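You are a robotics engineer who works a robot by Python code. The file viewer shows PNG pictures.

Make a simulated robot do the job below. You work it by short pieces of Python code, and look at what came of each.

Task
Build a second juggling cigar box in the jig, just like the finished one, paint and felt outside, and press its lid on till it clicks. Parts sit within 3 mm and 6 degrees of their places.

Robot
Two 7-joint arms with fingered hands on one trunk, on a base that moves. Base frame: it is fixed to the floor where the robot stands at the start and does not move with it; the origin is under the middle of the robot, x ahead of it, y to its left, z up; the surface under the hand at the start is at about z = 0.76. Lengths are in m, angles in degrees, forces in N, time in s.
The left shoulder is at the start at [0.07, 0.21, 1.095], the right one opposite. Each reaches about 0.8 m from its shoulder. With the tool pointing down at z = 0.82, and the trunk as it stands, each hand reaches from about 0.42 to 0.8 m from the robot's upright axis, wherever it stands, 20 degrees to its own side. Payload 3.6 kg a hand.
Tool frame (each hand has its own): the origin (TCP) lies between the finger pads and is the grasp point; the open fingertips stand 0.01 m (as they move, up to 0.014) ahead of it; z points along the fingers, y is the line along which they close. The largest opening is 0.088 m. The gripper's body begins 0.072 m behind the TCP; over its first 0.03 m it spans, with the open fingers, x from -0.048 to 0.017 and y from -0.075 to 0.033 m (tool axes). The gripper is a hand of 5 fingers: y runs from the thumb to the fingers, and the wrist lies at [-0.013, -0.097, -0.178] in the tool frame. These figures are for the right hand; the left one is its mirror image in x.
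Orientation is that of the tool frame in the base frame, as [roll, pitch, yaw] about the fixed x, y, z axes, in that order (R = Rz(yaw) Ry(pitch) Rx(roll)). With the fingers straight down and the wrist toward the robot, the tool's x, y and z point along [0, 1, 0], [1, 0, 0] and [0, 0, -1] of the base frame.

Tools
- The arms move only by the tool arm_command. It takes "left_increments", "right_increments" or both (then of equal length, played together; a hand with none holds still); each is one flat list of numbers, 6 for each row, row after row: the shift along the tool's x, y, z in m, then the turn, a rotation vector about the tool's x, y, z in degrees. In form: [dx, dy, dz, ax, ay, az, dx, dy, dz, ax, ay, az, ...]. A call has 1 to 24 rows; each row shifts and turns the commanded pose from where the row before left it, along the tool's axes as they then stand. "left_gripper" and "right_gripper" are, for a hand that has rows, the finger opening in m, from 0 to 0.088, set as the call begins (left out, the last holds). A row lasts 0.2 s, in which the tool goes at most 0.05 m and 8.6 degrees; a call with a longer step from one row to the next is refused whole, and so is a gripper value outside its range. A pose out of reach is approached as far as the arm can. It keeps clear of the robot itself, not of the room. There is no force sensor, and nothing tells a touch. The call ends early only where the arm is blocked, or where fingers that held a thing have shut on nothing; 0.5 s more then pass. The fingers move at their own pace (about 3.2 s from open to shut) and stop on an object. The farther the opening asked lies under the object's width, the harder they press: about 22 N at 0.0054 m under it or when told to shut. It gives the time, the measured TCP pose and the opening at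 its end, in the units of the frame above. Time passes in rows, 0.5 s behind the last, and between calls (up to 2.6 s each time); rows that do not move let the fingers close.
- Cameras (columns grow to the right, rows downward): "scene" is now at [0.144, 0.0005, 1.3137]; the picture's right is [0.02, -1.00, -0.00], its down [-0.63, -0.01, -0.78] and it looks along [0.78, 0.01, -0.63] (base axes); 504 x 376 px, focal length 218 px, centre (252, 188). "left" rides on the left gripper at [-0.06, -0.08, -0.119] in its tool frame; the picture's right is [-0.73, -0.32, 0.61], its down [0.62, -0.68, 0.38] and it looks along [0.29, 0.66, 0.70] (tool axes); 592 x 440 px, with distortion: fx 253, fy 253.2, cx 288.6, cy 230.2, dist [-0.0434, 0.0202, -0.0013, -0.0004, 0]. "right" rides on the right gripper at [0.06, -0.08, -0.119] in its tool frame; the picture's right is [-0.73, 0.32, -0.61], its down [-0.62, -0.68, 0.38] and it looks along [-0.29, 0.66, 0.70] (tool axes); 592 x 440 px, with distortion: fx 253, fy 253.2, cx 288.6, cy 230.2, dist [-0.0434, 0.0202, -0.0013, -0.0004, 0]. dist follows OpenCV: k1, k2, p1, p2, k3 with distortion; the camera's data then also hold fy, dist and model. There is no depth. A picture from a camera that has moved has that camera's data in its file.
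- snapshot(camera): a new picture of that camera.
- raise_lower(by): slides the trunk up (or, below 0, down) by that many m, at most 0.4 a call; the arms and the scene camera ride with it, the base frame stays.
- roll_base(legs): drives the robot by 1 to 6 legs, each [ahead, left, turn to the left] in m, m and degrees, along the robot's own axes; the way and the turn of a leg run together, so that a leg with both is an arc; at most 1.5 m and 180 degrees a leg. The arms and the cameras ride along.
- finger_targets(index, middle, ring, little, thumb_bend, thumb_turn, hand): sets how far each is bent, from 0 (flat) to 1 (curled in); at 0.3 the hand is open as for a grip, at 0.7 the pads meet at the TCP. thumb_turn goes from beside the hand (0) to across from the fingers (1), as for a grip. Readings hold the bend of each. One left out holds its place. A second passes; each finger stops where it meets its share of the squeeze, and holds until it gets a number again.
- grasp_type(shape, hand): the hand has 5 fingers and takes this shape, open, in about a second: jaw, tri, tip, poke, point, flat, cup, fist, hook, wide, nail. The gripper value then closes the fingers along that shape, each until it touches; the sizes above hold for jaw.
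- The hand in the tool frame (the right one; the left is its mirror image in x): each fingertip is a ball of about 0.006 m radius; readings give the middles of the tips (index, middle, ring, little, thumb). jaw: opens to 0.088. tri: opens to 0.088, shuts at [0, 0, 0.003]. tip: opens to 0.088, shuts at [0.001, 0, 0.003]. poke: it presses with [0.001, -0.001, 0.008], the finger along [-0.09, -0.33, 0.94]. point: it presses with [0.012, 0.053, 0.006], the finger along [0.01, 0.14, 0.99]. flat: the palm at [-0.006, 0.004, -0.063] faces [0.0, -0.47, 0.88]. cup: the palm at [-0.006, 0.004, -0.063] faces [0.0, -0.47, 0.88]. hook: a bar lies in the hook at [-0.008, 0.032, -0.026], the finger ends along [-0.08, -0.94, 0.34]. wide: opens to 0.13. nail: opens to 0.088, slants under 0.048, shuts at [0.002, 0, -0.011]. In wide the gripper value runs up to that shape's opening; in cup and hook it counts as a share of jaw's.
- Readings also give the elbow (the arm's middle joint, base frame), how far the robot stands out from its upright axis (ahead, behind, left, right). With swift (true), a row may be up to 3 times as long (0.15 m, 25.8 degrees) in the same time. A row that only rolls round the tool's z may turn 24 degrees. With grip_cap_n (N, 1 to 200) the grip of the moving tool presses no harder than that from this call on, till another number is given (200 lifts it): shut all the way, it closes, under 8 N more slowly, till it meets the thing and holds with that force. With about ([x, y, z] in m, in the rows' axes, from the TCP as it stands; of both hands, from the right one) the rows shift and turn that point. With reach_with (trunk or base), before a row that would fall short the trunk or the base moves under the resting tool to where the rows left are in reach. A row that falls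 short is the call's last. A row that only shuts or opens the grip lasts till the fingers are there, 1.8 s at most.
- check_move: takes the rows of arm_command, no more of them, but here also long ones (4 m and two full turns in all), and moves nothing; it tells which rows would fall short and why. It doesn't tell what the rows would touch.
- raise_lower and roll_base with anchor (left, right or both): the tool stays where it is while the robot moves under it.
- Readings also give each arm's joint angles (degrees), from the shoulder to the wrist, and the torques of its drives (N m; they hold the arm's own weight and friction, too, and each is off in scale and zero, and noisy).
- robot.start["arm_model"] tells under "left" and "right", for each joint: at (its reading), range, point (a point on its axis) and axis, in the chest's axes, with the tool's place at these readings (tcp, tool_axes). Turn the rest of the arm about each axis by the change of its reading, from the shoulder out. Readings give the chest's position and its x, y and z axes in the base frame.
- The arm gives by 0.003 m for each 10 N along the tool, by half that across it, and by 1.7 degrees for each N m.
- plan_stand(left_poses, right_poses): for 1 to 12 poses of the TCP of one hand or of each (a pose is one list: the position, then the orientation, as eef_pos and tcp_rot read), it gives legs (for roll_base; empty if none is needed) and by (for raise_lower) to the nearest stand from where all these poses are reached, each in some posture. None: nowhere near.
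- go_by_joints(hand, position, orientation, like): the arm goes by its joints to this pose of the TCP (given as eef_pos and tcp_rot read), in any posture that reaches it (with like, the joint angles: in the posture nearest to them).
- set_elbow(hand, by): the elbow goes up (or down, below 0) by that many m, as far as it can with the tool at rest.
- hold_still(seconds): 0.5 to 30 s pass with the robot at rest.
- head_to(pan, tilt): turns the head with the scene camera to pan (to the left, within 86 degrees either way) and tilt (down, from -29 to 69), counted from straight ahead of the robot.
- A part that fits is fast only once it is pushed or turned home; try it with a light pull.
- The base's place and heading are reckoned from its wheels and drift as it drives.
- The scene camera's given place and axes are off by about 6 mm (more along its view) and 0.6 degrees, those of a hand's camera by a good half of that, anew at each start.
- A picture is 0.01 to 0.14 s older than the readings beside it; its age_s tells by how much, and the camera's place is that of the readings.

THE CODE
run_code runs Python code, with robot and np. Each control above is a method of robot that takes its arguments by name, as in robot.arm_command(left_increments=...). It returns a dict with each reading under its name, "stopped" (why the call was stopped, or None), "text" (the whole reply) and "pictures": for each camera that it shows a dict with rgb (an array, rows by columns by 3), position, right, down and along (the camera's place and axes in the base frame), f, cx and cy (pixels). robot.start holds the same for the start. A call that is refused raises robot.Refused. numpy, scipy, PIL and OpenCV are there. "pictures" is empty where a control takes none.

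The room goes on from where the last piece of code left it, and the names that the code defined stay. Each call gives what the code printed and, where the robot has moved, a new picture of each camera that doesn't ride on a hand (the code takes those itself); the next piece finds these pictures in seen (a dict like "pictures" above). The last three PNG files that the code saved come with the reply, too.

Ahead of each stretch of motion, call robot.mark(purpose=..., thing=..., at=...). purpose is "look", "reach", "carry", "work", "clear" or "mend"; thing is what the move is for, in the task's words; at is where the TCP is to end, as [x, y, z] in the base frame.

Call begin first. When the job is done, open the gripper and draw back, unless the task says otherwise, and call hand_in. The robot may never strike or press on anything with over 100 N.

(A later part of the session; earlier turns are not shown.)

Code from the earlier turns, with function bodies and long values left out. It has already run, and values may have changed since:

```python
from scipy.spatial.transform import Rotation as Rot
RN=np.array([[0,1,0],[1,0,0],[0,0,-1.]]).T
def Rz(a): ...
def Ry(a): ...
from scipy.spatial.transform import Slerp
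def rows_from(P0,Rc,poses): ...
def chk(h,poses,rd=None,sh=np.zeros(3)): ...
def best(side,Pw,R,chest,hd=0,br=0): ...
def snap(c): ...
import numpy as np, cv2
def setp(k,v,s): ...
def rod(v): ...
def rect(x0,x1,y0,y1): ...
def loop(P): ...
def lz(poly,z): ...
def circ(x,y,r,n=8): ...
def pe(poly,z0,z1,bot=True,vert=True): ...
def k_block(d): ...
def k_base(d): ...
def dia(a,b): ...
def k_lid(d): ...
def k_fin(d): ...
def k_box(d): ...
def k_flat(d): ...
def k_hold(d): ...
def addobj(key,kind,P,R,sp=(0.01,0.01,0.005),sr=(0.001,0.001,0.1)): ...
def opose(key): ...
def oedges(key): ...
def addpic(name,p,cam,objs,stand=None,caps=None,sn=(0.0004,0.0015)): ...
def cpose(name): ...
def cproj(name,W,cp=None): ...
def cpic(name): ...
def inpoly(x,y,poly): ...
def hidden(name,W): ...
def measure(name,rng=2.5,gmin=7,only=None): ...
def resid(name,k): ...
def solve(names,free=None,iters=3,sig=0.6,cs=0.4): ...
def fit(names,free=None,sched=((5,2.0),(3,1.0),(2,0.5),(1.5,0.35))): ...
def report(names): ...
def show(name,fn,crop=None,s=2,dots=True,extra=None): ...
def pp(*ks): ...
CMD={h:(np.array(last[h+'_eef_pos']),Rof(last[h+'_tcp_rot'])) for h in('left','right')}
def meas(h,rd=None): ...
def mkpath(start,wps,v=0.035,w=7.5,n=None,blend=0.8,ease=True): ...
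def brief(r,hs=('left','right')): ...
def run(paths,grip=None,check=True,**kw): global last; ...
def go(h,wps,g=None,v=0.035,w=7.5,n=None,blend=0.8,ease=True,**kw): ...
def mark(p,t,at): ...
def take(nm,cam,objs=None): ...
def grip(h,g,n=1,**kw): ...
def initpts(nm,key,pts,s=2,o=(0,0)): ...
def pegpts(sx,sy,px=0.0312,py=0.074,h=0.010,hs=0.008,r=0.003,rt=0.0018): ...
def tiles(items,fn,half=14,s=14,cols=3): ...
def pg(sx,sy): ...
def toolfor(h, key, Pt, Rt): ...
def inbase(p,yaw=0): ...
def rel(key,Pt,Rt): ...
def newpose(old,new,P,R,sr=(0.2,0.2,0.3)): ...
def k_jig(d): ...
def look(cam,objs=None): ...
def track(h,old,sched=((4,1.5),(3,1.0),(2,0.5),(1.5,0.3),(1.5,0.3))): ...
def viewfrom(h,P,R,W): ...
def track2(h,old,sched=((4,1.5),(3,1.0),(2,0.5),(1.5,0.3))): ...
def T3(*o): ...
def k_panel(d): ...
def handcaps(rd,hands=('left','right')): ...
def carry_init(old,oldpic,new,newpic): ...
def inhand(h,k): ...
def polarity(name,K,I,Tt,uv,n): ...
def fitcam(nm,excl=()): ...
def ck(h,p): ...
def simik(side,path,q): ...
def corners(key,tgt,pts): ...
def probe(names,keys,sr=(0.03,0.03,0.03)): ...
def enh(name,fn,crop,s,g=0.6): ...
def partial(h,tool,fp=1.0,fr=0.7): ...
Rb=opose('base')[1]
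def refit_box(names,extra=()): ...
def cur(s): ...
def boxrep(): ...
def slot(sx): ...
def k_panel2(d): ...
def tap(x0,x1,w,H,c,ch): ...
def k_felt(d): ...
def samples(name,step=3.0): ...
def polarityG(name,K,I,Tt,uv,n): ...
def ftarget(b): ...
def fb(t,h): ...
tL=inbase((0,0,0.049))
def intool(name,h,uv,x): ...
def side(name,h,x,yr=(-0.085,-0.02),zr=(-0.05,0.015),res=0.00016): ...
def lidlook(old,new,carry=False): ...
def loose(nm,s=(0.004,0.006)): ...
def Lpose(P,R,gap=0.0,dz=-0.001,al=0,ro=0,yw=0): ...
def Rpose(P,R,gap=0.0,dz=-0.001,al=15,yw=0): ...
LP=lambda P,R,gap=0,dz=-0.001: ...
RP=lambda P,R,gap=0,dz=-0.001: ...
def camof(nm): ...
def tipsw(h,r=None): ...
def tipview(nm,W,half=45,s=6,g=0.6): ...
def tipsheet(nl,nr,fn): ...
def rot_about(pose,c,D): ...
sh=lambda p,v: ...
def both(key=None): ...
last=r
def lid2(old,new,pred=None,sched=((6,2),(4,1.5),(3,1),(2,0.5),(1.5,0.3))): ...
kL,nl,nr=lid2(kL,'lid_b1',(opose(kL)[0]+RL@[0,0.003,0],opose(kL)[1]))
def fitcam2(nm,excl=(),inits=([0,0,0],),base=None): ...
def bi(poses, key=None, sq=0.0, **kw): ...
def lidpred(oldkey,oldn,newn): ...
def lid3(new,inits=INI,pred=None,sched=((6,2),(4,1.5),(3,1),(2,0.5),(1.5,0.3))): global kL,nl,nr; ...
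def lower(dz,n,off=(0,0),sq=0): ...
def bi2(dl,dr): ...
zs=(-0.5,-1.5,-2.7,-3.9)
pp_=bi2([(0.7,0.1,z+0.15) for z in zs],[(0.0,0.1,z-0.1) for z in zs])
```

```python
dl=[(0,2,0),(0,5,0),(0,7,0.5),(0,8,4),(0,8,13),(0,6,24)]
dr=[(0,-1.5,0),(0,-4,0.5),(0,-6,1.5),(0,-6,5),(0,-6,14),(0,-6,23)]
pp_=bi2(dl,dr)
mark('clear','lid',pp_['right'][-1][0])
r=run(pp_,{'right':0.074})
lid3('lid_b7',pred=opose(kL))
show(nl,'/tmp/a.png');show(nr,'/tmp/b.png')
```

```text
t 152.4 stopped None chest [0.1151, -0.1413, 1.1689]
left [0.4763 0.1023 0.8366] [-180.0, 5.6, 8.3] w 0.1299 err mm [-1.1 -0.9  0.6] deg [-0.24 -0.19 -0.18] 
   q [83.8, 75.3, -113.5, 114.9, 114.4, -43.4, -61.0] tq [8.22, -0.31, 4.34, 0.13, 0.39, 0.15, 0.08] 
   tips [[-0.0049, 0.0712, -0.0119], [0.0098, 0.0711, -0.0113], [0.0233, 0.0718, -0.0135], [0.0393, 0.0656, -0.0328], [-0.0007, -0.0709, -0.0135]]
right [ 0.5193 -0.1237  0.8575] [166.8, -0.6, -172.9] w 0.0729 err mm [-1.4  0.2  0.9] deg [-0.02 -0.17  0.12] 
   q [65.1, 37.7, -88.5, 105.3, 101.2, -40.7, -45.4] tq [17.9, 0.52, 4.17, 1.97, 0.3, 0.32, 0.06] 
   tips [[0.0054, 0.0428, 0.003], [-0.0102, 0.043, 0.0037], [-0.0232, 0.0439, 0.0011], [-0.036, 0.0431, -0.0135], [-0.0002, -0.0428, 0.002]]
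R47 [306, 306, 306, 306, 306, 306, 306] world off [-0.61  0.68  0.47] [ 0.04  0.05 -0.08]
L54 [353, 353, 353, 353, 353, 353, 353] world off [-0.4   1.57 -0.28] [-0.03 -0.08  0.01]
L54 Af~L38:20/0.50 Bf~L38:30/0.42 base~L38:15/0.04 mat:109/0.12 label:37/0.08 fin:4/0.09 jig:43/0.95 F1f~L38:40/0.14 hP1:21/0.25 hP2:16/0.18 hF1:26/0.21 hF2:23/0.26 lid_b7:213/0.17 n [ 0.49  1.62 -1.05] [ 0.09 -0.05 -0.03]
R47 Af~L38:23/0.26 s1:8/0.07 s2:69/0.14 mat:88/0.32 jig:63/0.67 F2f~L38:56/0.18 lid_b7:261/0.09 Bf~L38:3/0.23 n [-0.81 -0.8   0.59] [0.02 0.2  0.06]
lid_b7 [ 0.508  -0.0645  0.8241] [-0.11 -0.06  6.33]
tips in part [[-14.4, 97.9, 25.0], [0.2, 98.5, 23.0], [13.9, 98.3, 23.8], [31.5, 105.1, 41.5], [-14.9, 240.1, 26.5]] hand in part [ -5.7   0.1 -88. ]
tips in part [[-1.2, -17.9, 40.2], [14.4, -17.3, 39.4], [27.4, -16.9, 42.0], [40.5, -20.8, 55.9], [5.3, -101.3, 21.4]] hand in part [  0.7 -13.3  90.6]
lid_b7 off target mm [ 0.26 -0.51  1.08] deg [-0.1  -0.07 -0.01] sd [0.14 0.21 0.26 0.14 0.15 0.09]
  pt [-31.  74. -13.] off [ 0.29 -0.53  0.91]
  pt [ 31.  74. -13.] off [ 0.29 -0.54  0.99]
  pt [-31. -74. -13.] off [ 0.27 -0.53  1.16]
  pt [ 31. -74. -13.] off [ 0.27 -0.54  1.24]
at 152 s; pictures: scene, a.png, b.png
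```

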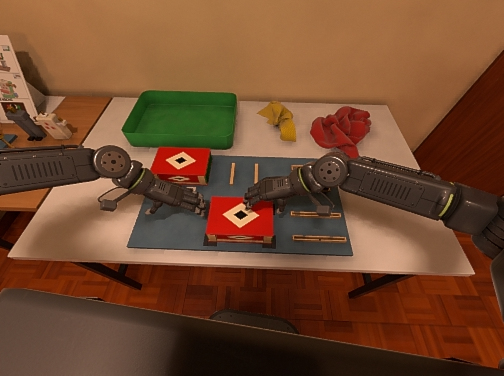

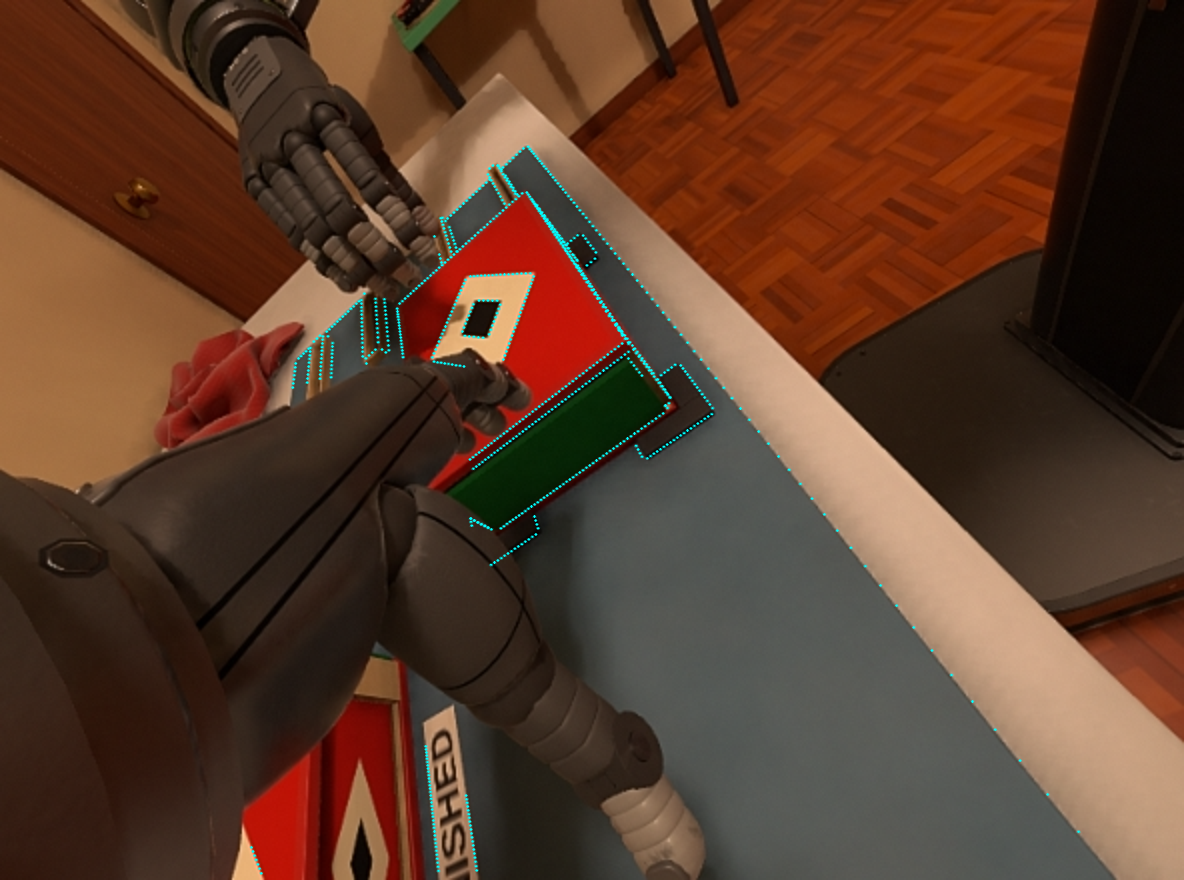

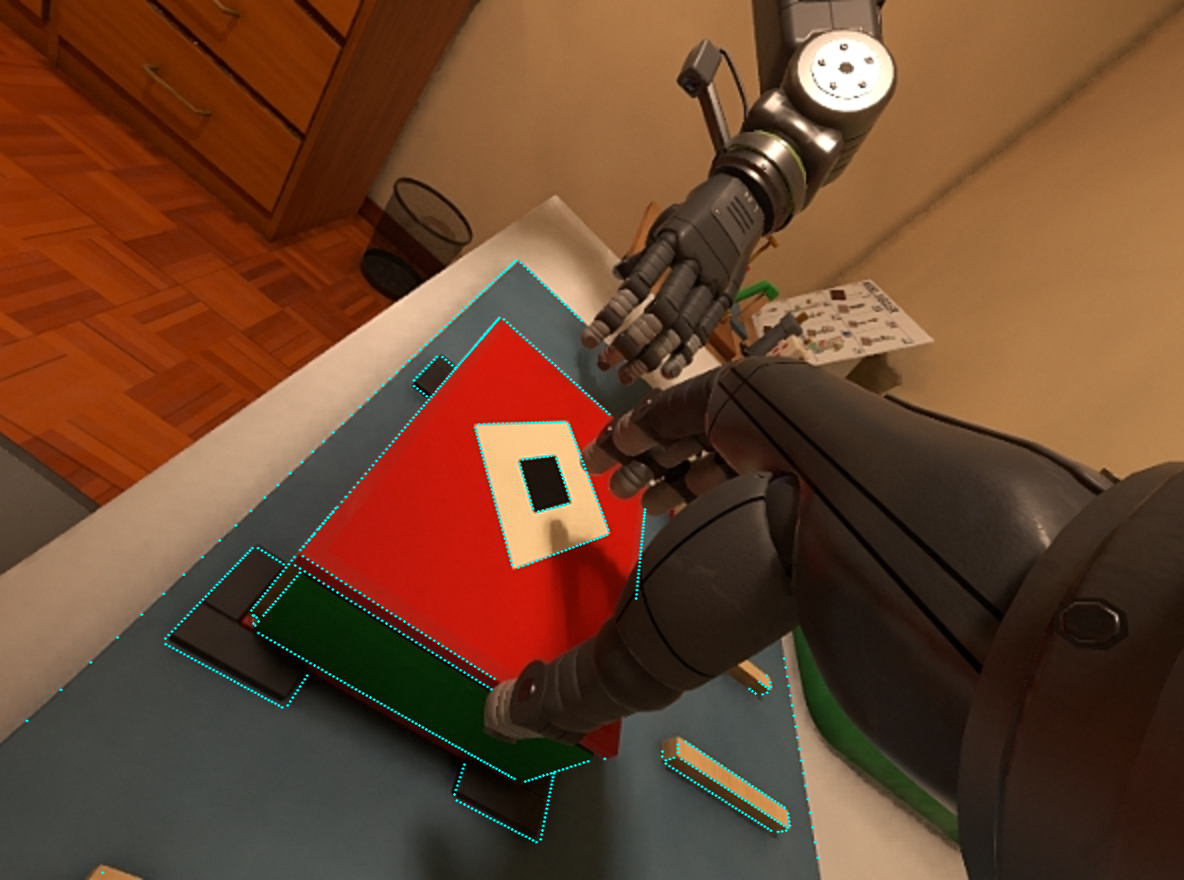

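```python
RLp=Rb@Rz(-90)@RN;RRp=Rb@Rz(90)@RN
def presspose(h,z,y=0.060,x=-0.001):
    s=1 if h=='left' else -1
    return (tL[0]+Rb@np.array([x,s*y,0.0133+z]),RLp if h=='left' else RRp)
pl=mkpath(CMD['left'],[(CMD['left'][0]+Rb@[0.003,-0.02,0.01],CMD['left'][1]),presspose('left',0.006)],0.01,7,16)
pr=mkpath(CMD['right'],[presspose('right',0.006)],0.003,2,16)
mark('reach','lid',pr[-1][0])
r=run({'left':pl,'right':pr},{'left':0.026,'right':0.026})
lid3('lid_b8',pred=opose(kL))
show(nl,'/tmp/a.png');show(nr,'/tmp/b.png')
```

```text
t 156.6 stopped None chest [0.1156, -0.1423, 1.1678]
left [ 0.499  -0.0042  0.8429] [179.8, 0.2, 6.5] w 0.0244 err mm [-1.1  0.3  0.6] deg [-0.2   0.17  0.16] 
   q [87.0, 59.0, -116.1, 119.9, 94.8, -32.5, -33.7] tq [9.33, 0.16, 3.93, 0.42, 0.16, 0.59, 0.02] 
   tips [[-0.0052, 0.0193, 0.004], [0.0089, 0.0184, 0.0028], [0.0232, 0.0194, -0.0001], [0.036, 0.0208, -0.0099], [0.0004, -0.0202, 0.0026]]
right [ 0.5122 -0.1253  0.8442] [-179.9, 0.0, -173.7] w 0.0252 err mm [-1.1 -1.5  1.8] deg [-0.08 -0.02 -0.04] 
   q [72.9, 32.7, -96.7, 107.5, 86.8, -45.1, -26.1] tq [17.65, 0.39, 4.08, 1.22, 0.15, 0.38, 0.05] 
   tips [[0.0055, 0.019, 0.0021], [-0.0087, 0.019, 0.0029], [-0.0224, 0.0197, 0.0008], [-0.0346, 0.021, -0.011], [-0.0002, -0.0204, 0.0028]]
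R48 [375, 375, 375, 376, 375, 376, 375] world off [-0.16  1.38  0.54] [-0.03  0.08 -0.19]
L55 [426, 360, 427, 426, 426, 360, 426] world off [-0.2   1.36 -0.92] [-0.07 -0.04 -0.19]
L55 Af~L38:26/0.33 Bf~L38:34/0.15 s1:71/0.08 mat:85/0.24 base~L38:32/0.23 jig:87/0.33 F1f~L38:54/0.27 hP1:42/0.33 hP2:10/0.24 lid_b8:306/0.15 n [ 0.96  1.35 -0.47] [0.19 0.01 0.11]
R48 Af~L38:37/0.36 Bf~L38:27/0.40 base~L38:36/0.16 s1:7/0.57 s2:67/0.12 mat:92/0.23 jig:42/0.37 F2f~L38:55/0.16 hP1:24/0.69 lid_b8:306/0.14 n [ 0.65 -0.99  0.46] [-0.07  0.04  0.2 ]
lid_b8 [ 0.508  -0.0646  0.824 ] [-0.12  0.13  6.44]
tips in part [[-7.4, 41.7, 15.0], [6.7, 42.6, 16.2], [21.0, 41.7, 19.1], [33.8, 40.3, 28.9], [-1.9, 81.2, 16.4]] hand in part [ -0.1  -0.1 -89.9]
tips in part [[-8.2, -41.8, 17.9], [6.0, -41.8, 17.2], [19.7, -41.1, 19.3], [31.9, -39.9, 31.1], [-2.6, -81.2, 17.2]] hand in part [-0.1 -0.  89.9]
lid_b8 off target mm [ 0.28 -0.67  0.98] deg [-0.11  0.12  0.1 ] sd [0.15 0.15 0.37 0.18 0.17 0.07]
  pt [-31.  74. -13.] off [ 0.12 -0.75  0.91]
  pt [ 31.  74. -13.] off [ 0.12 -0.63  0.78]
  pt [-31. -74. -13.] off [ 0.39 -0.75  1.19]
  pt [ 31. -74. -13.] off [ 0.39 -0.63  1.06]
at 157 s; pictures: scene, a.png, b.png
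```

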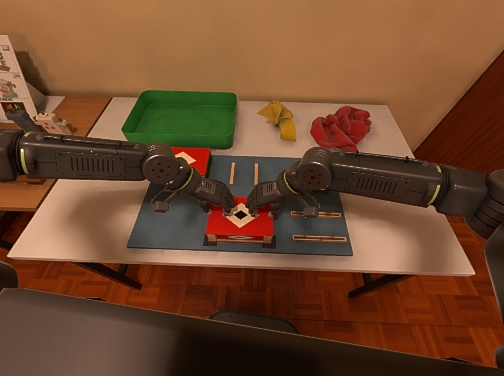

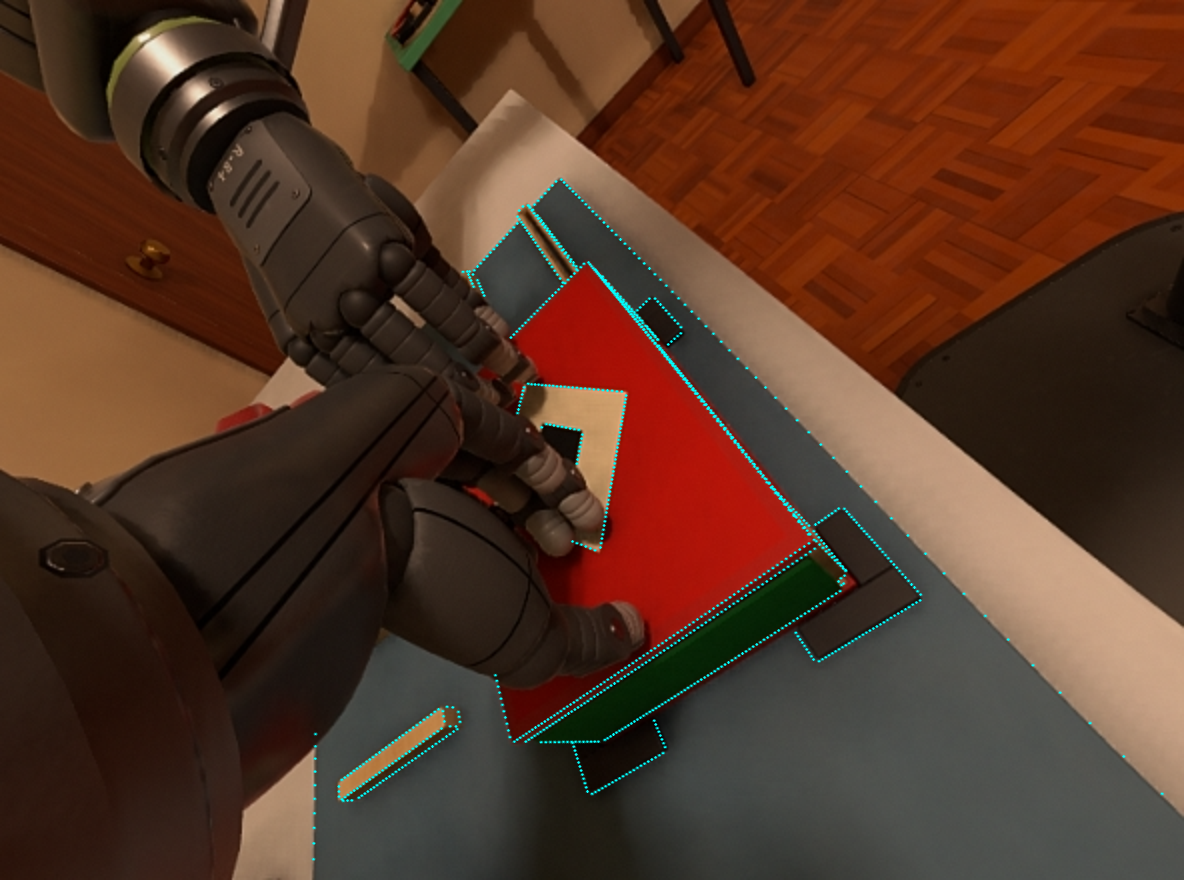

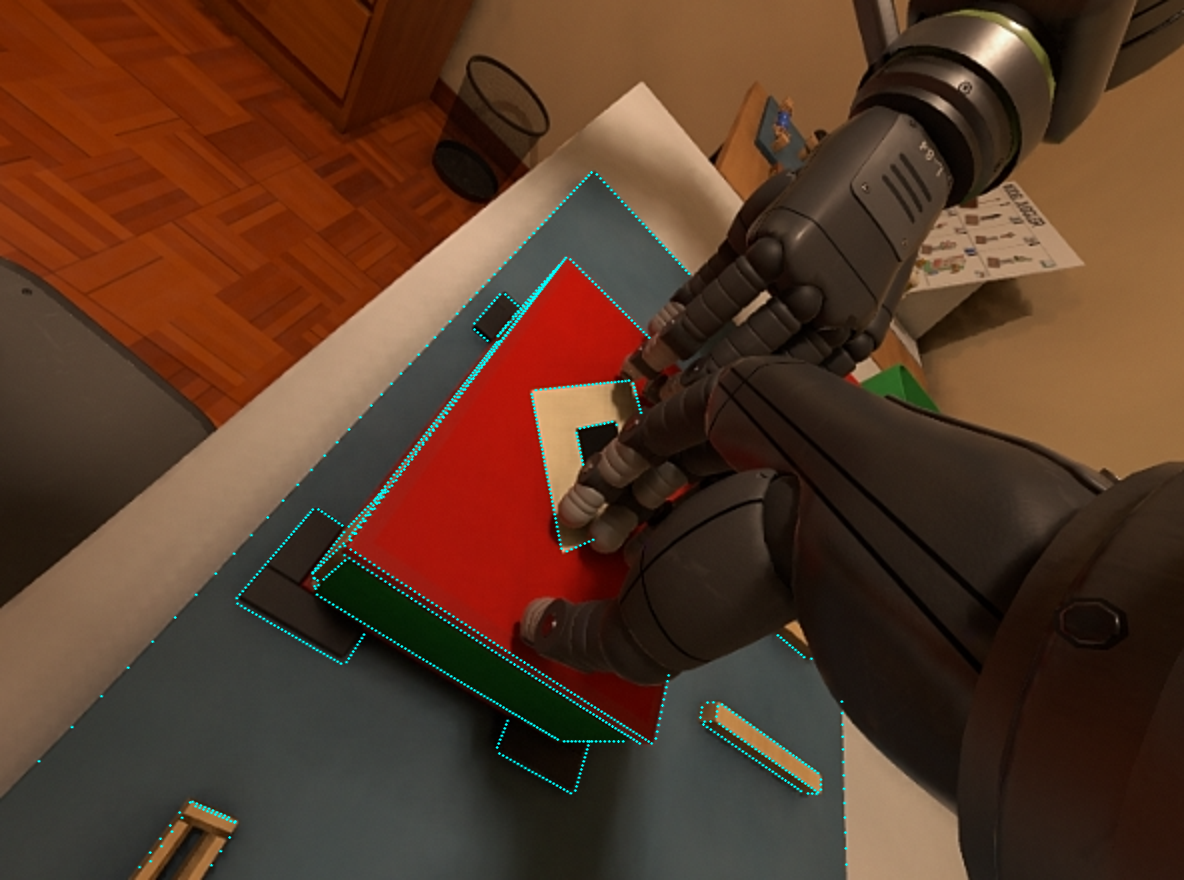

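```python
free=last;hover={h:CMD[h] for h in CMD};nl_h,nr_h=nl,nr
us=(0.2,0.42,0.62,0.8,0.93,1.0)
pp_=bi2([(1.5*min(1,2*u),-1.5*min(1,2*u),-13.5*u) for u in us],[(2*min(1,2*u),0.5*min(1,2*u),-15.5*u) for u in us])
mark('work','lid',pp_['right'][-1][0])
r=run(pp_)
def force(h,a,b):
    M=robot.start['arm_model'][h];q=np.radians(np.array(b[h+'_joint angles'])-np.array(M['at']));T=np.eye(3);t=np.zeros(3);ax=[];pt=[]
    for i in range(7):
        p=T@np.array(M['point'][i])+t;w=T@np.array(M['axis'][i]);ax.append(w);pt.append(p);Rr=rod(w*q[i]);T=Rr@T;t=Rr@(t-p)+p
    tcp=T@np.array(M['tcp'])+t;J=np.array([np.cross(w,tcp-p) for w,p in zip(ax,pt)])
    return np.round(np.linalg.lstsq(J,np.array(b[h+'_joint torques'])-np.array(a[h+'_joint torques']),rcond=None)[0],1)
print('force',force('left',free,last),force('right',free,last))
lid3('lid_b9',pred=opose(kL))
show(nl,'/tmp/a.png');show(nr,'/tmp/b.png')
```

```text
t 158.4 stopped None chest [0.1125, -0.1418, 1.1692]
left [ 0.4994 -0.0064  0.8367] [179.9, 0.0, 6.5] w 0.0294 err mm [-2.3 -0.6  7.9] deg [-0.08 -0.02  0.16] 
   q [85.8, 57.8, -115.9, 118.2, 94.9, -31.9, -34.4] tq [4.74, -0.26, 0.65, -0.79, -0.48, -0.46, -0.07] 
   tips [[-0.0047, 0.0181, 0.0034], [0.0089, 0.0184, 0.0028], [0.0232, 0.0194, -0.0001], [0.036, 0.0208, -0.0099], [-0.0002, -0.0202, 0.002]]
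right [ 0.5138 -0.1224  0.8374] [-179.9, 0.1, -173.6] w 0.0258 err mm [-1.5  0.6 10.5] deg [-0.07 -0.12  0.06] 
   q [71.9, 31.7, -96.7, 105.5, 87.1, -44.8, -27.6] tq [7.82, 1.94, -0.88, -1.49, -0.54, -0.97, -0.17] 
   tips [[0.0055, 0.0178, 0.0033], [-0.0087, 0.019, 0.0029], [-0.0224, 0.0197, 0.0008], [-0.0346, 0.021, -0.011], [-0.0001, -0.0222, 0.0033]]
force [  0.5  -1.8 -13.6] [  0.5   2.9 -22.7]
R49 [382, 382, 382, 381, 382, 382, 382] world off [-1.89  1.27 -0.01] [-0.05 -0.06 -0.17]
L56 [356, 357, 416, 412, 416, 356, 417] world off [-1.06  1.51 -0.98] [-0.09 -0.02 -0.06]
L56 Af~L38:28/0.28 Bf~L38:26/0.28 s1:73/0.07 mat:84/0.32 base~L38:22/0.27 jig:80/0.17 F1f~L38:55/0.28 hP1:42/0.32 hP2:14/0.29 lid_b9:276/0.15 n [ 1.95  0.95 -0.59] [ 0.11 -0.08  0.02]
R49 Af~L38:38/0.22 Bf~L38:26/0.38 base~L38:38/0.08 s1:7/0.50 s2:70/0.11 mat:93/0.36 jig:45/0.67 F2f~L38:63/0.09 hP1:17/0.30 lid_b9:317/0.15 n [-1.02 -1.85  0.32] [-0.09  0.15  0.1 ]
lid_b9 [ 0.5079 -0.0641  0.8226] [0.01 0.29 6.48]
tips in part [[-6.7, 40.2, 10.7], [6.9, 39.9, 11.3], [21.2, 38.9, 14.3], [34.0, 37.6, 24.2], [-2.2, 78.5, 12.0]] hand in part [  0.3  -0.1 -90. ]
tips in part [[-6.2, -40.8, 11.4], [8.0, -39.6, 11.9], [21.7, -38.9, 14.1], [33.8, -37.6, 26.0], [-0.7, -80.8, 11.5]] hand in part [-0.4  0.1 89.9]
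lid_b9 off target mm [ 0.17 -0.14 -0.41] deg [0.02 0.28 0.14] sd [0.14 0.14 0.35 0.17 0.16 0.07]
  pt [-31.  74. -13.] off [-0.07 -0.21 -0.22]
  pt [ 31.  74. -13.] off [-0.07 -0.06 -0.53]
  pt [-31. -74. -13.] off [ 0.29 -0.21 -0.29]
  pt [ 31. -74. -13.] off [ 0.29 -0.06 -0.59]
at 158 s; pictures: scene, a.png, b.png
```

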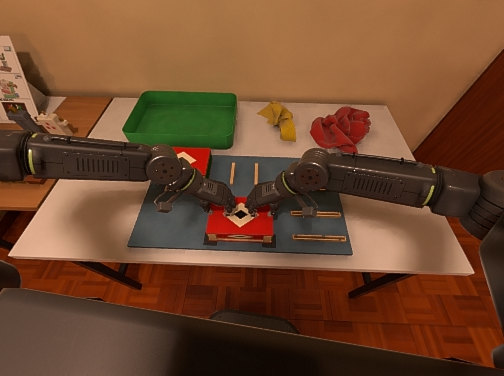

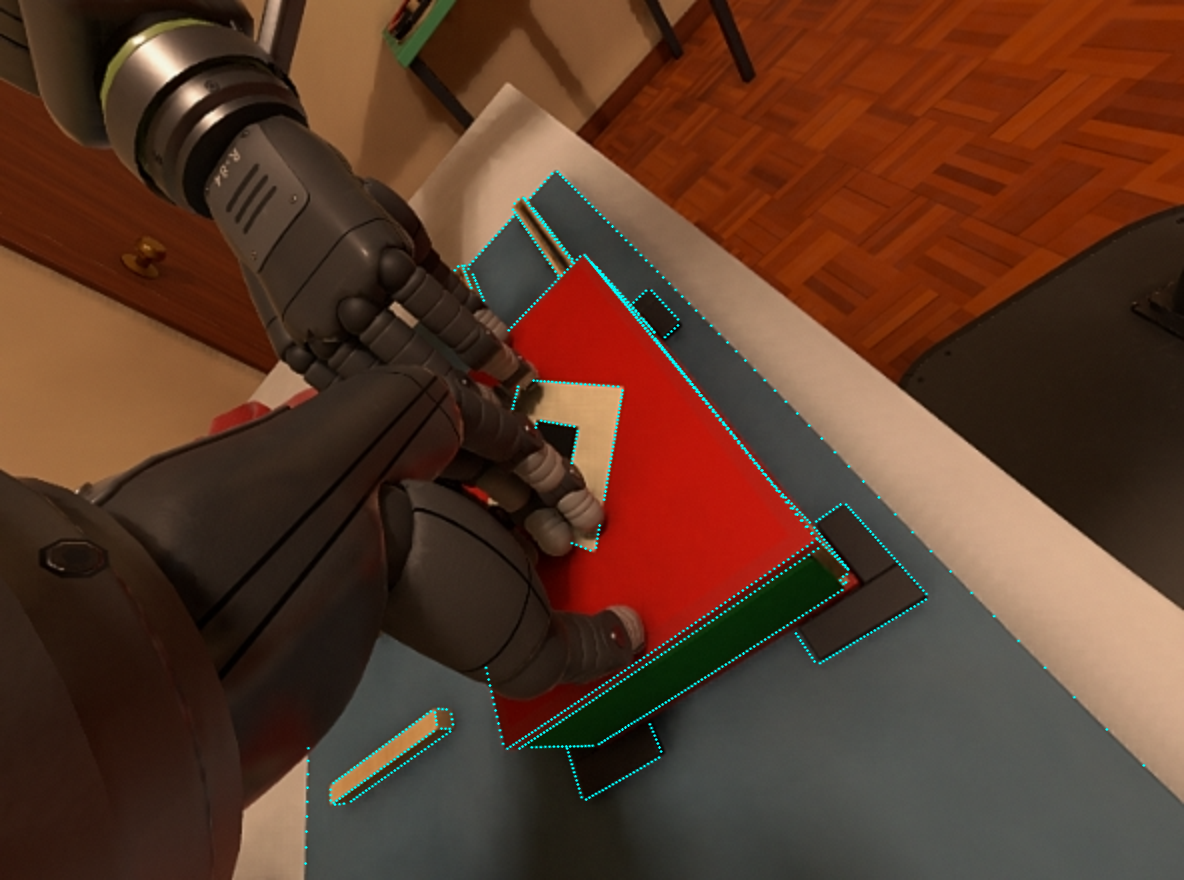

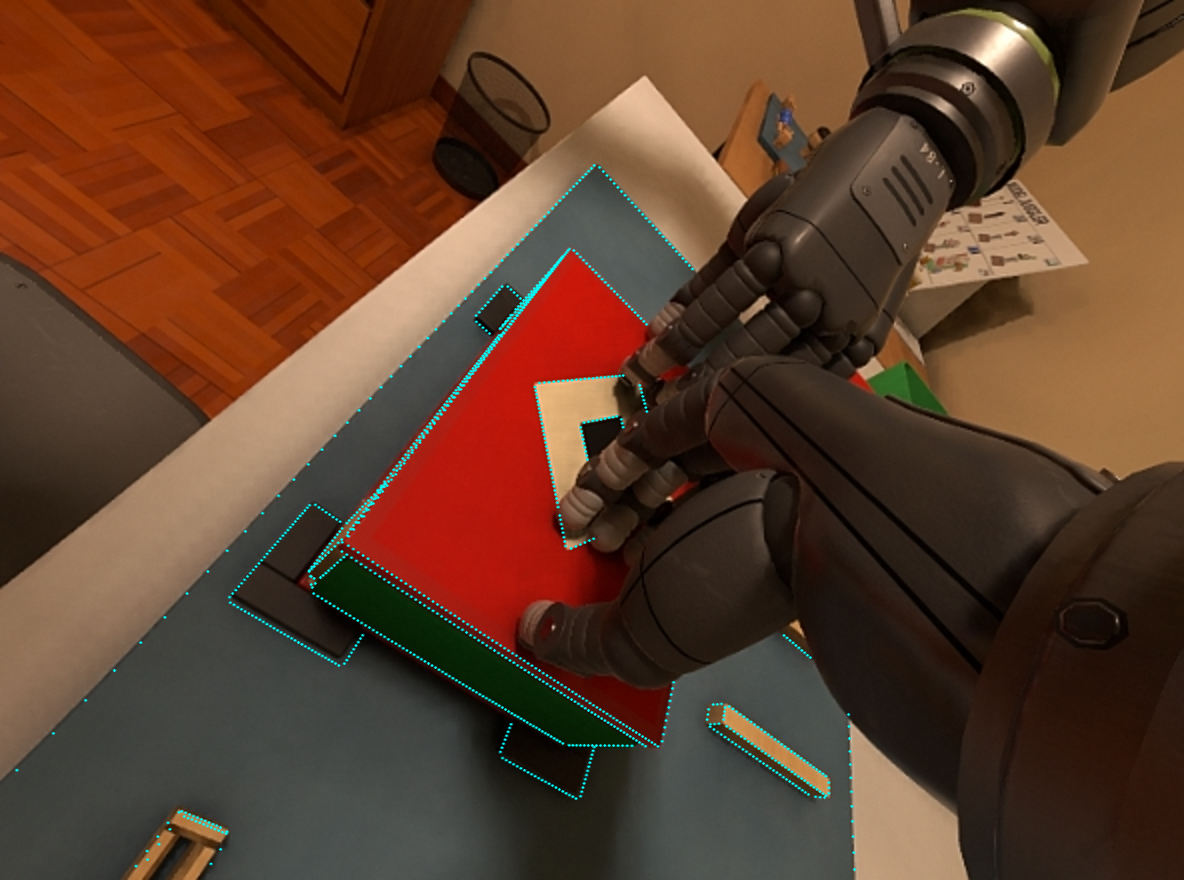

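```python
pp_=bi2([(0,0,z) for z in (-2,-3.5,-3.5)],[(0,0,z) for z in (-0.7,-1.2,-1.2)])
mark('work','lid',pp_['right'][-1][0])
r=run(pp_);print('force',force('left',free,last),force('right',free,last))
lid3('lid_b10',pred=opose(kL))
us=(0.25,0.6,0.88,1)
pp_=bi2([(0,0,18*u) for u in us],[(0,0,18*u) for u in us])
mark('clear','lid',pp_['right'][-1][0])
r=run(pp_)
lid3('lid_b11',pred=opose(kL))
show(nl,'/tmp/a.png');show(nr,'/tmp/b.png')
```

```text
t 159.7 stopped None chest [0.1113, -0.1407, 1.168]
left [ 0.5016 -0.0038  0.8372] [-179.8, -0.1, 6.5] w 0.0274 err mm [-0.1  2.  11.9] deg [ 0.23 -0.09  0.16] 
   q [85.8, 57.7, -115.9, 118.2, 94.6, -32.2, -34.0] tq [1.68, -0.87, -0.74, -1.57, -0.98, -0.85, -0.14] 
   tips [[-0.0048, 0.0162, 0.0035], [0.0093, 0.0187, 0.0027], [0.0232, 0.0194, -0.0001], [0.036, 0.0208, -0.0099], [0.0003, -0.0206, 0.002]]
right [ 0.5124 -0.1188  0.8354] [179.3, -0.1, -173.8] w 0.024 err mm [-2.9  4.2  9.7] deg [ 0.7   0.17 -0.14] 
   q [71.4, 31.7, -96.5, 105.1, 87.3, -44.1, -28.2] tq [8.61, 4.45, -1.34, -2.06, -0.69, -2.13, -0.23] 
   tips [[0.0045, 0.0144, 0.0015], [-0.0097, 0.0151, 0.0016], [-0.0224, 0.0197, 0.0008], [-0.0346, 0.021, -0.011], [0.0014, -0.0074, -0.0007]]
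force [  1.8  -4.5 -22.9] [ -0.1  -4.  -19.8]
R50 [386, 386, 387, 386, 386, 386, 386] world off [-1.08  0.46 -0.69] [ 0.05 -0.16 -0.19]
L57 [419, 419, 418, 419, 419, 418, 418] world off [-1.06 -0.07 -0.07] [-0.06 -0.17  0.05]
L57 Af~L38:28/0.32 Bf~L38:25/0.28 s1:73/0.12 mat:85/0.25 base~L38:26/0.33 jig:81/0.13 F1f~L38:56/0.26 hP1:42/0.38 hP2:16/0.14 lid_b10:289/0.16 n [ 1.   -0.56 -0.15] [-0.03 -0.21  0.05]
R50 Af~L38:39/0.22 Bf~L38:26/0.42 base~L38:39/0.21 s1:10/0.49 s2:71/0.11 mat:91/0.45 jig:49/0.59 F2f~L38:62/0.12 hP1:13/0.32 lid_b10:334/0.16 n [-1.   -0.58  0.3 ] [-0.08  0.25  0.09]
lid_b10 [ 0.5079 -0.0641  0.8226] [-0.09  0.31  6.45]
tips in part [[-4.3, 44.4, 11.1], [9.8, 41.9, 12.0], [23.7, 41.2, 14.9], [36.4, 39.8, 24.8], [0.8, 81.2, 12.9]] hand in part [  0.4   0.3 -90. ]
tips in part [[-6.2, -40.4, 11.4], [8.1, -39.8, 11.4], [20.8, -35.3, 12.3], [32.9, -34.2, 24.2], [-3.2, -62.3, 13.3]] hand in part [-0.2 -0.8 89.8]
lid_b10 off target mm [ 0.17 -0.11 -0.5 ] deg [-0.08  0.3   0.11] sd [0.13 0.13 0.34 0.17 0.14 0.07]
  pt [-31.  74. -13.] off [-0.04 -0.19 -0.44]
  pt [ 31.  74. -13.] off [-0.05 -0.06 -0.76]
  pt [-31. -74. -13.] off [ 0.25 -0.19 -0.24]
  pt [ 31. -74. -13.] off [ 0.25 -0.06 -0.56]
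t 160.6 stopped stopped in row 1 (left hand): the held thing left the tool; the commanded pose is now the measured one chest [0.1148, -0.1406, 1.1677]
left [ 0.5017 -0.0064  0.8375] [-179.7, 0.3, 6.5] w 0.0267 err mm [-0.  -0.6 -5.8] deg [0.28 0.32 0.16] 
   q [86.1, 58.1, -115.6, 118.8, 94.6, -32.8, -33.7] tq [9.72, 0.02, 4.21, 0.13, -0.03, 0.54, 0.01] 
   tips [[-0.0058, 0.0217, 0.0034], [0.0097, 0.0207, 0.0042], [0.0232, 0.0194, -0.0001], [0.036, 0.0208, -0.0099], [0.0004, -0.0198, 0.0033]]
right [ 0.5157 -0.1211  0.8386] [179.2, -0.2, -173.8] w 0.0277 err mm [ 0.4  1.9 -5.1] deg [ 0.79  0.28 -0.14] 
   q [71.7, 31.9, -96.2, 105.9, 87.2, -44.5, -27.6] tq [16.32, 1.01, 3.02, 0.67, -0.19, 0.19, 0.0] 
   tips [[0.0057, 0.0192, 0.0038], [-0.0088, 0.0206, 0.0043], [-0.0224, 0.0197, 0.0008], [-0.0346, 0.021, -0.011], [0.0004, -0.0238, 0.003]]
t: 160.6
left_eef_pos: [0.5017, -0.0064, 0.8375]
left_tcp_rot: [-179.7, 0.3, 6.5]
left_width: 0.0267
left_shape: wide
left_bend: [0.55, 0.56, 0.58, 0.58, 0.58, 1.0]
left_fingertips: [[-0.0058, 0.0217, 0.0034], [0.0097, 0.0207, 0.0042], [0.0232, 0.0194, -0.0001], [0.036, 0.0208, -0.0099], [0.0004, -0.0198, 0.0033]]
left_joint angles: [86.1, 58.1, -115.6, 118.8, 94.6, -32.8, -33.7]
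left_joint torques: [9.72, 0.02, 4.21, 0.13, -0.03, 0.54, 0.01]
left_elbow: [0.3645, 0.3168, 1.1444]
right_eef_pos: [0.5157, -0.1211, 0.8386]
right_tcp_rot: [179.2, -0.2, -173.8]
right_width: 0.0277
right_shape: jaw
right_bend: [0.57, 0.56, 0.58, 0.58, 0.55, 1.0]
right_fingertips: [[0.0057, 0.0192, 0.0038], [-0.0088, 0.0206, 0.0043], [-0.0224, 0.0197, 0.0008], [-0.0346, 0.021, -0.011], [0.0004, -0.0238, 0.003]]
right_joint angles: [71.7, 31.9, -96.2, 105.9, 87.2, -44.5, -27.6]
right_joint torques: [16.32, 1.01, 3.02, 0.67, -0.19, 0.19, 0.0]
right_elbow: [0.4473, -0.4897, 1.0775]
left joints allow a turn about the tool's z of: [180.0, -10.0]
right joints allow a turn about the tool's z of: [80.0, -140.0]
trunk travel left (down, up): [-0.704, 0.236]
robot x, y, heading: [0.114, -0.1487, 0.2]
stands out: [0.475, 0.267, 0.53, 0.409]
chest position: [0.1148, -0.1406, 1.1677]
chest axes: [[1.0, 0.0047, -0.0022], [-0.0047, 1.0, -0.0004], [0.0022, 0.0004, 1.0]]
head pan, tilt: [8.0, 55.0]
stopped in row 1 (left hand): the held thing left the tool; the commanded pose is now the measured one
R51 [366, 369, 366, 366, 367, 366, 367] world off [-0.8   1.45 -0.39] [ 0.02 -0.08 -0.16]
L58 [400, 401, 400, 400, 400, 401, 400] world off [-1.31  1.34 -1.1 ] [-0.07 -0.12  0.01]
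L58 Af~L38:27/0.13 Bf~L38:27/0.28 s1:74/0.08 mat:84/0.28 jig:81/0.18 F1f~L38:57/0.25 hP1:42/0.30 hP2:14/0.18 lid_b11:316/0.19 n [ 2.27  0.83 -0.44] [ 0.04 -0.2   0.04]
R51 Af~L38:39/0.25 Bf~L38:25/0.35 s1:5/0.47 s2:73/0.12 mat:92/0.45 base~L38:22/0.34 jig:54/0.68 F2f~L38:61/0.17 hP1:15/0.26 lid_b11:289/0.15 n [-0.72 -1.11  1.19] [-0.07  0.26  0.08]
lid_b11 [ 0.508  -0.0641  0.8227] [-0.03  0.3   6.45]
tips in part [[-5.6, 36.3, 11.3], [9.9, 37.3, 10.5], [23.4, 38.6, 14.8], [36.2, 37.2, 24.6], [0.6, 77.8, 11.6]] hand in part [  0.    0.3 -90. ]
tips in part [[-4.4, -38.3, 12.3], [10.1, -36.9, 11.8], [23.7, -37.9, 15.4], [35.9, -36.9, 27.2], [0.7, -81.3, 12.5]] hand in part [-0.1 -0.8 89.7]
lid_b11 off target mm [ 0.25 -0.08 -0.3 ] deg [-0.01  0.29  0.11] sd [0.16 0.14 0.35 0.17 0.16 0.07]
  pt [-31.  74. -13.] off [ 0.04 -0.14 -0.16]
  pt [ 31.  74. -13.] off [ 0.04 -0.02 -0.48]
  pt [-31. -74. -13.] off [ 0.33 -0.14 -0.13]
  pt [ 31. -74. -13.] off [ 0.33 -0.02 -0.44]
at 161 s; pictures: scene, a.png, b.png
```

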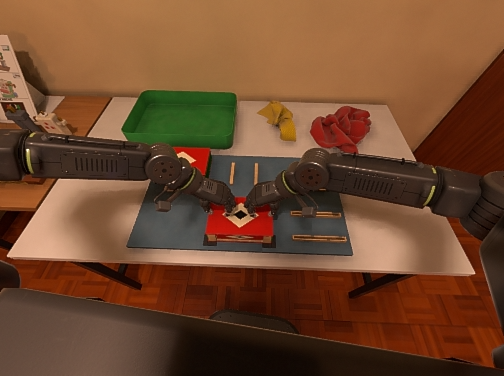

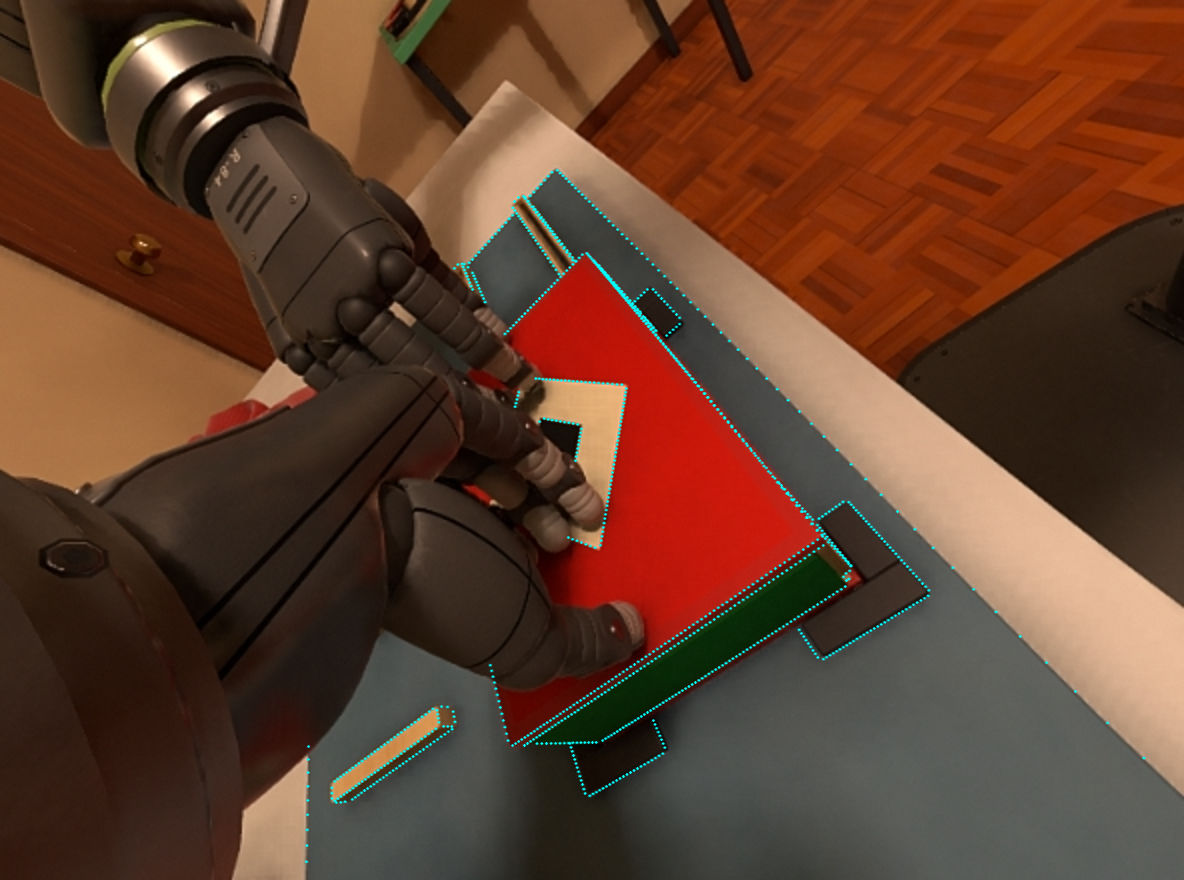

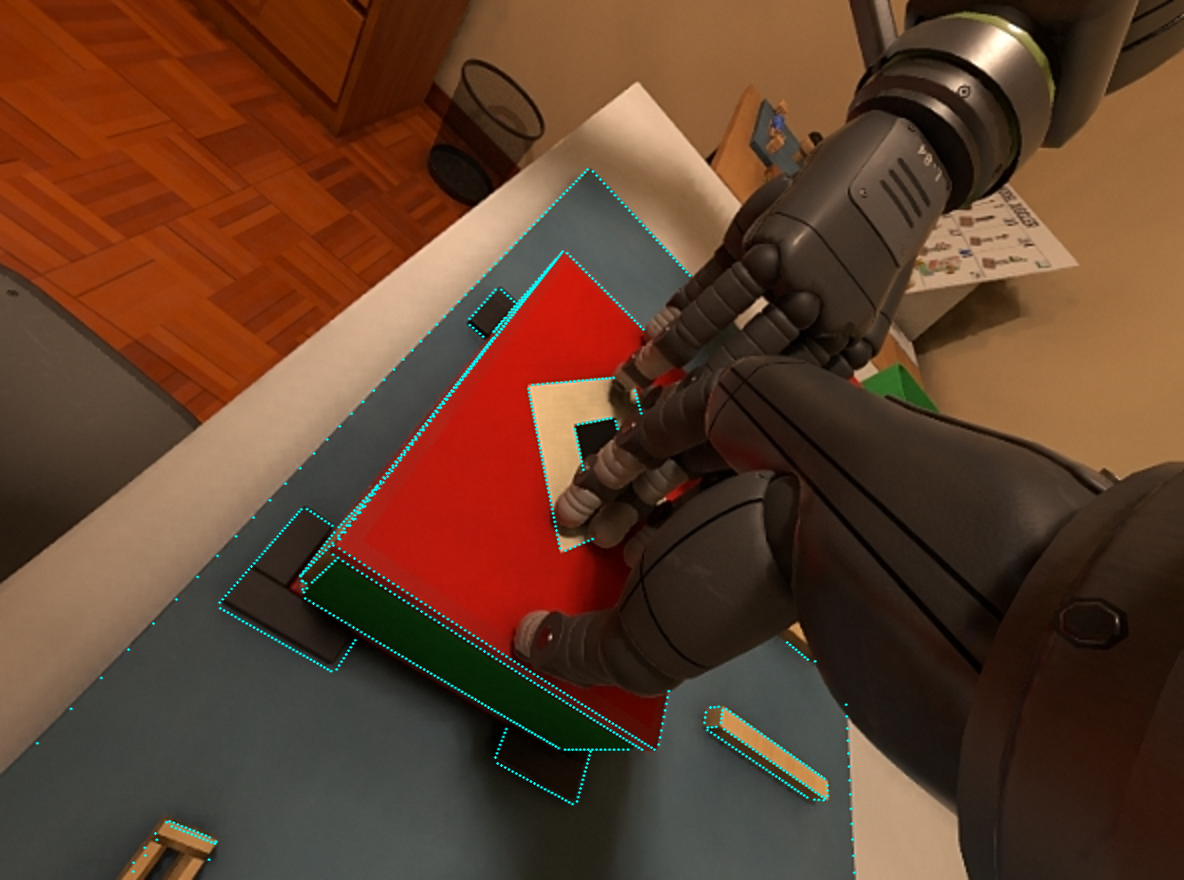

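```python
print(opose('jig')[0])
for h in('left','right'): CMD[h]=meas(h)
th=np.array([0,-0.036,0.0025])
def Tpose(h,gap,dz):
    s=1 if h=='left' else -1;Rt=Rb@Rz(-90*s)@Ry(-13)@RN
    return tL[0]+Rb@np.array([0.001,s*(0.0925+gap),dz])-Rt@th,Rt
pp_={h:mkpath(CMD[h],[(CMD[h][0]+[0,0,0.009],CMD[h][1]),Tpose(h,0.006,0.018),Tpose(h,0.006,0.002)],[0.008,0.01,0.008],2.6,10,0.6) for h in CMD}
for P,R in pp_['left']: print(np.round(Rb.T@(P+R@th-tL[0])*1e3,1))
mark('reach','lid',pp_['right'][-1][0])
r=run(pp_,{'left':0.060,'right':0.060})
lid3('lid_b12',pred=opose(kL))
show(nl,'/tmp/a.png');show(nr,'/tmp/b.png')
```

```text
[ 0.5085 -0.0642  0.7708]
[ 0.3 93.9 15.2]
[ 0.3 94.2 20.3]
[ 0.4 95.1 20.5]
[ 0.6 96.  19.9]
[ 0.7 96.8 19.3]
[ 0.8 97.6 18.7]
[ 1.  98.3 17.7]
[ 1.  98.5 12.3]
[ 1.  98.5  5. ]
[ 1.  98.5  2. ]
t 163.7 stopped None chest [0.1165, -0.1421, 1.1684]
left [ 0.5021 -0.0006  0.8345] [167.0, -0.1, 6.4] w 0.0603 err mm [ 0.5 -0.3 -1.1] deg [ 0.03 -0.11  0.06] 
   q [73.2, 64.9, -105.6, 115.2, 118.2, -28.2, -64.7] tq [9.46, 1.03, 4.23, 1.0, 0.27, 0.3, 0.05] 
   tips [[-0.0051, 0.0361, 0.0033], [0.0099, 0.0364, 0.0038], [0.0223, 0.0356, -0.0008], [0.0355, 0.0373, -0.011], [-0.0001, -0.0372, 0.0027]]
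right [ 0.5148 -0.1273  0.832 ] [167.5, 0.2, -173.7] w 0.0588 err mm [-1.   0.2 -3.6] deg [-0.46 -0.26 -0.04] 
   q [63.1, 37.9, -90.5, 105.0, 98.0, -37.8, -45.4] tq [16.12, 0.66, 3.97, 1.58, 0.22, 0.43, 0.01] 
   tips [[0.0053, 0.037, 0.0028], [-0.0088, 0.0363, 0.003], [-0.0232, 0.0368, 0.0016], [-0.035, 0.0365, -0.0116], [0.0, -0.0372, 0.0017]]
R52 [373, 373, 372, 372, 373, 372, 373] world off [-1.06  0.26  1.37] [-0.12 -0.03 -0.2 ]
L59 [396, 396, 396, 396, 396, 396, 396] world off [-0.7   1.32 -0.46] [-0.07 -0.03 -0.03]
L59 Af~L38:26/0.26 Bf~L38:36/0.32 s1:75/0.05 s2:23/0.11 mat:86/0.17 jig:73/0.59 F1f~L38:60/0.07 hP1:24/0.21 lid_b12:244/0.21 n [ 1.1   0.94 -1.06] [ 0.14 -0.09 -0.02]
R52 Af~L38:48/0.23 Bf~L38:25/0.49 base~L38:31/0.22 s1:15/0.16 s2:71/0.13 mat:93/0.23 jig:52/0.76 F2f~L38:57/0.31 lid_b12:241/0.16 n [-0.11 -1.28 -0.62] [-0.16  0.12  0.07]
lid_b12 [ 0.5078 -0.064   0.823 ] [-0.01 -0.03  6.45]
tips in part [[-3.7, 27.7, 16.4], [11.3, 27.3, 16.0], [23.7, 29.1, 20.3], [36.9, 29.7, 30.6], [1.4, 99.3, 0.5]] hand in part [  0.1 -13.  -90.1]
tips in part [[-5.4, -26.9, 14.2], [8.7, -27.6, 13.9], [23.1, -27.5, 15.5], [34.8, -30.6, 28.3], [-0.3, -99.6, -0.7]] hand in part [ -0.2 -12.5  89.9]
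lid_b12 off target mm [ 0.14 -0.01 -0.04] deg [ 0.01 -0.04  0.12] sd [0.12 0.17 0.22 0.15 0.15 0.08]
  pt [-31.  74. -13.] off [-0.   -0.07 -0.06]
  pt [ 31.  74. -13.] off [-0.    0.05 -0.01]
  pt [-31. -74. -13.] off [ 0.3  -0.07 -0.07]
  pt [ 31. -74. -13.] off [ 0.3   0.05 -0.03]
at 164 s; pictures: scene, a.png, b.png
```

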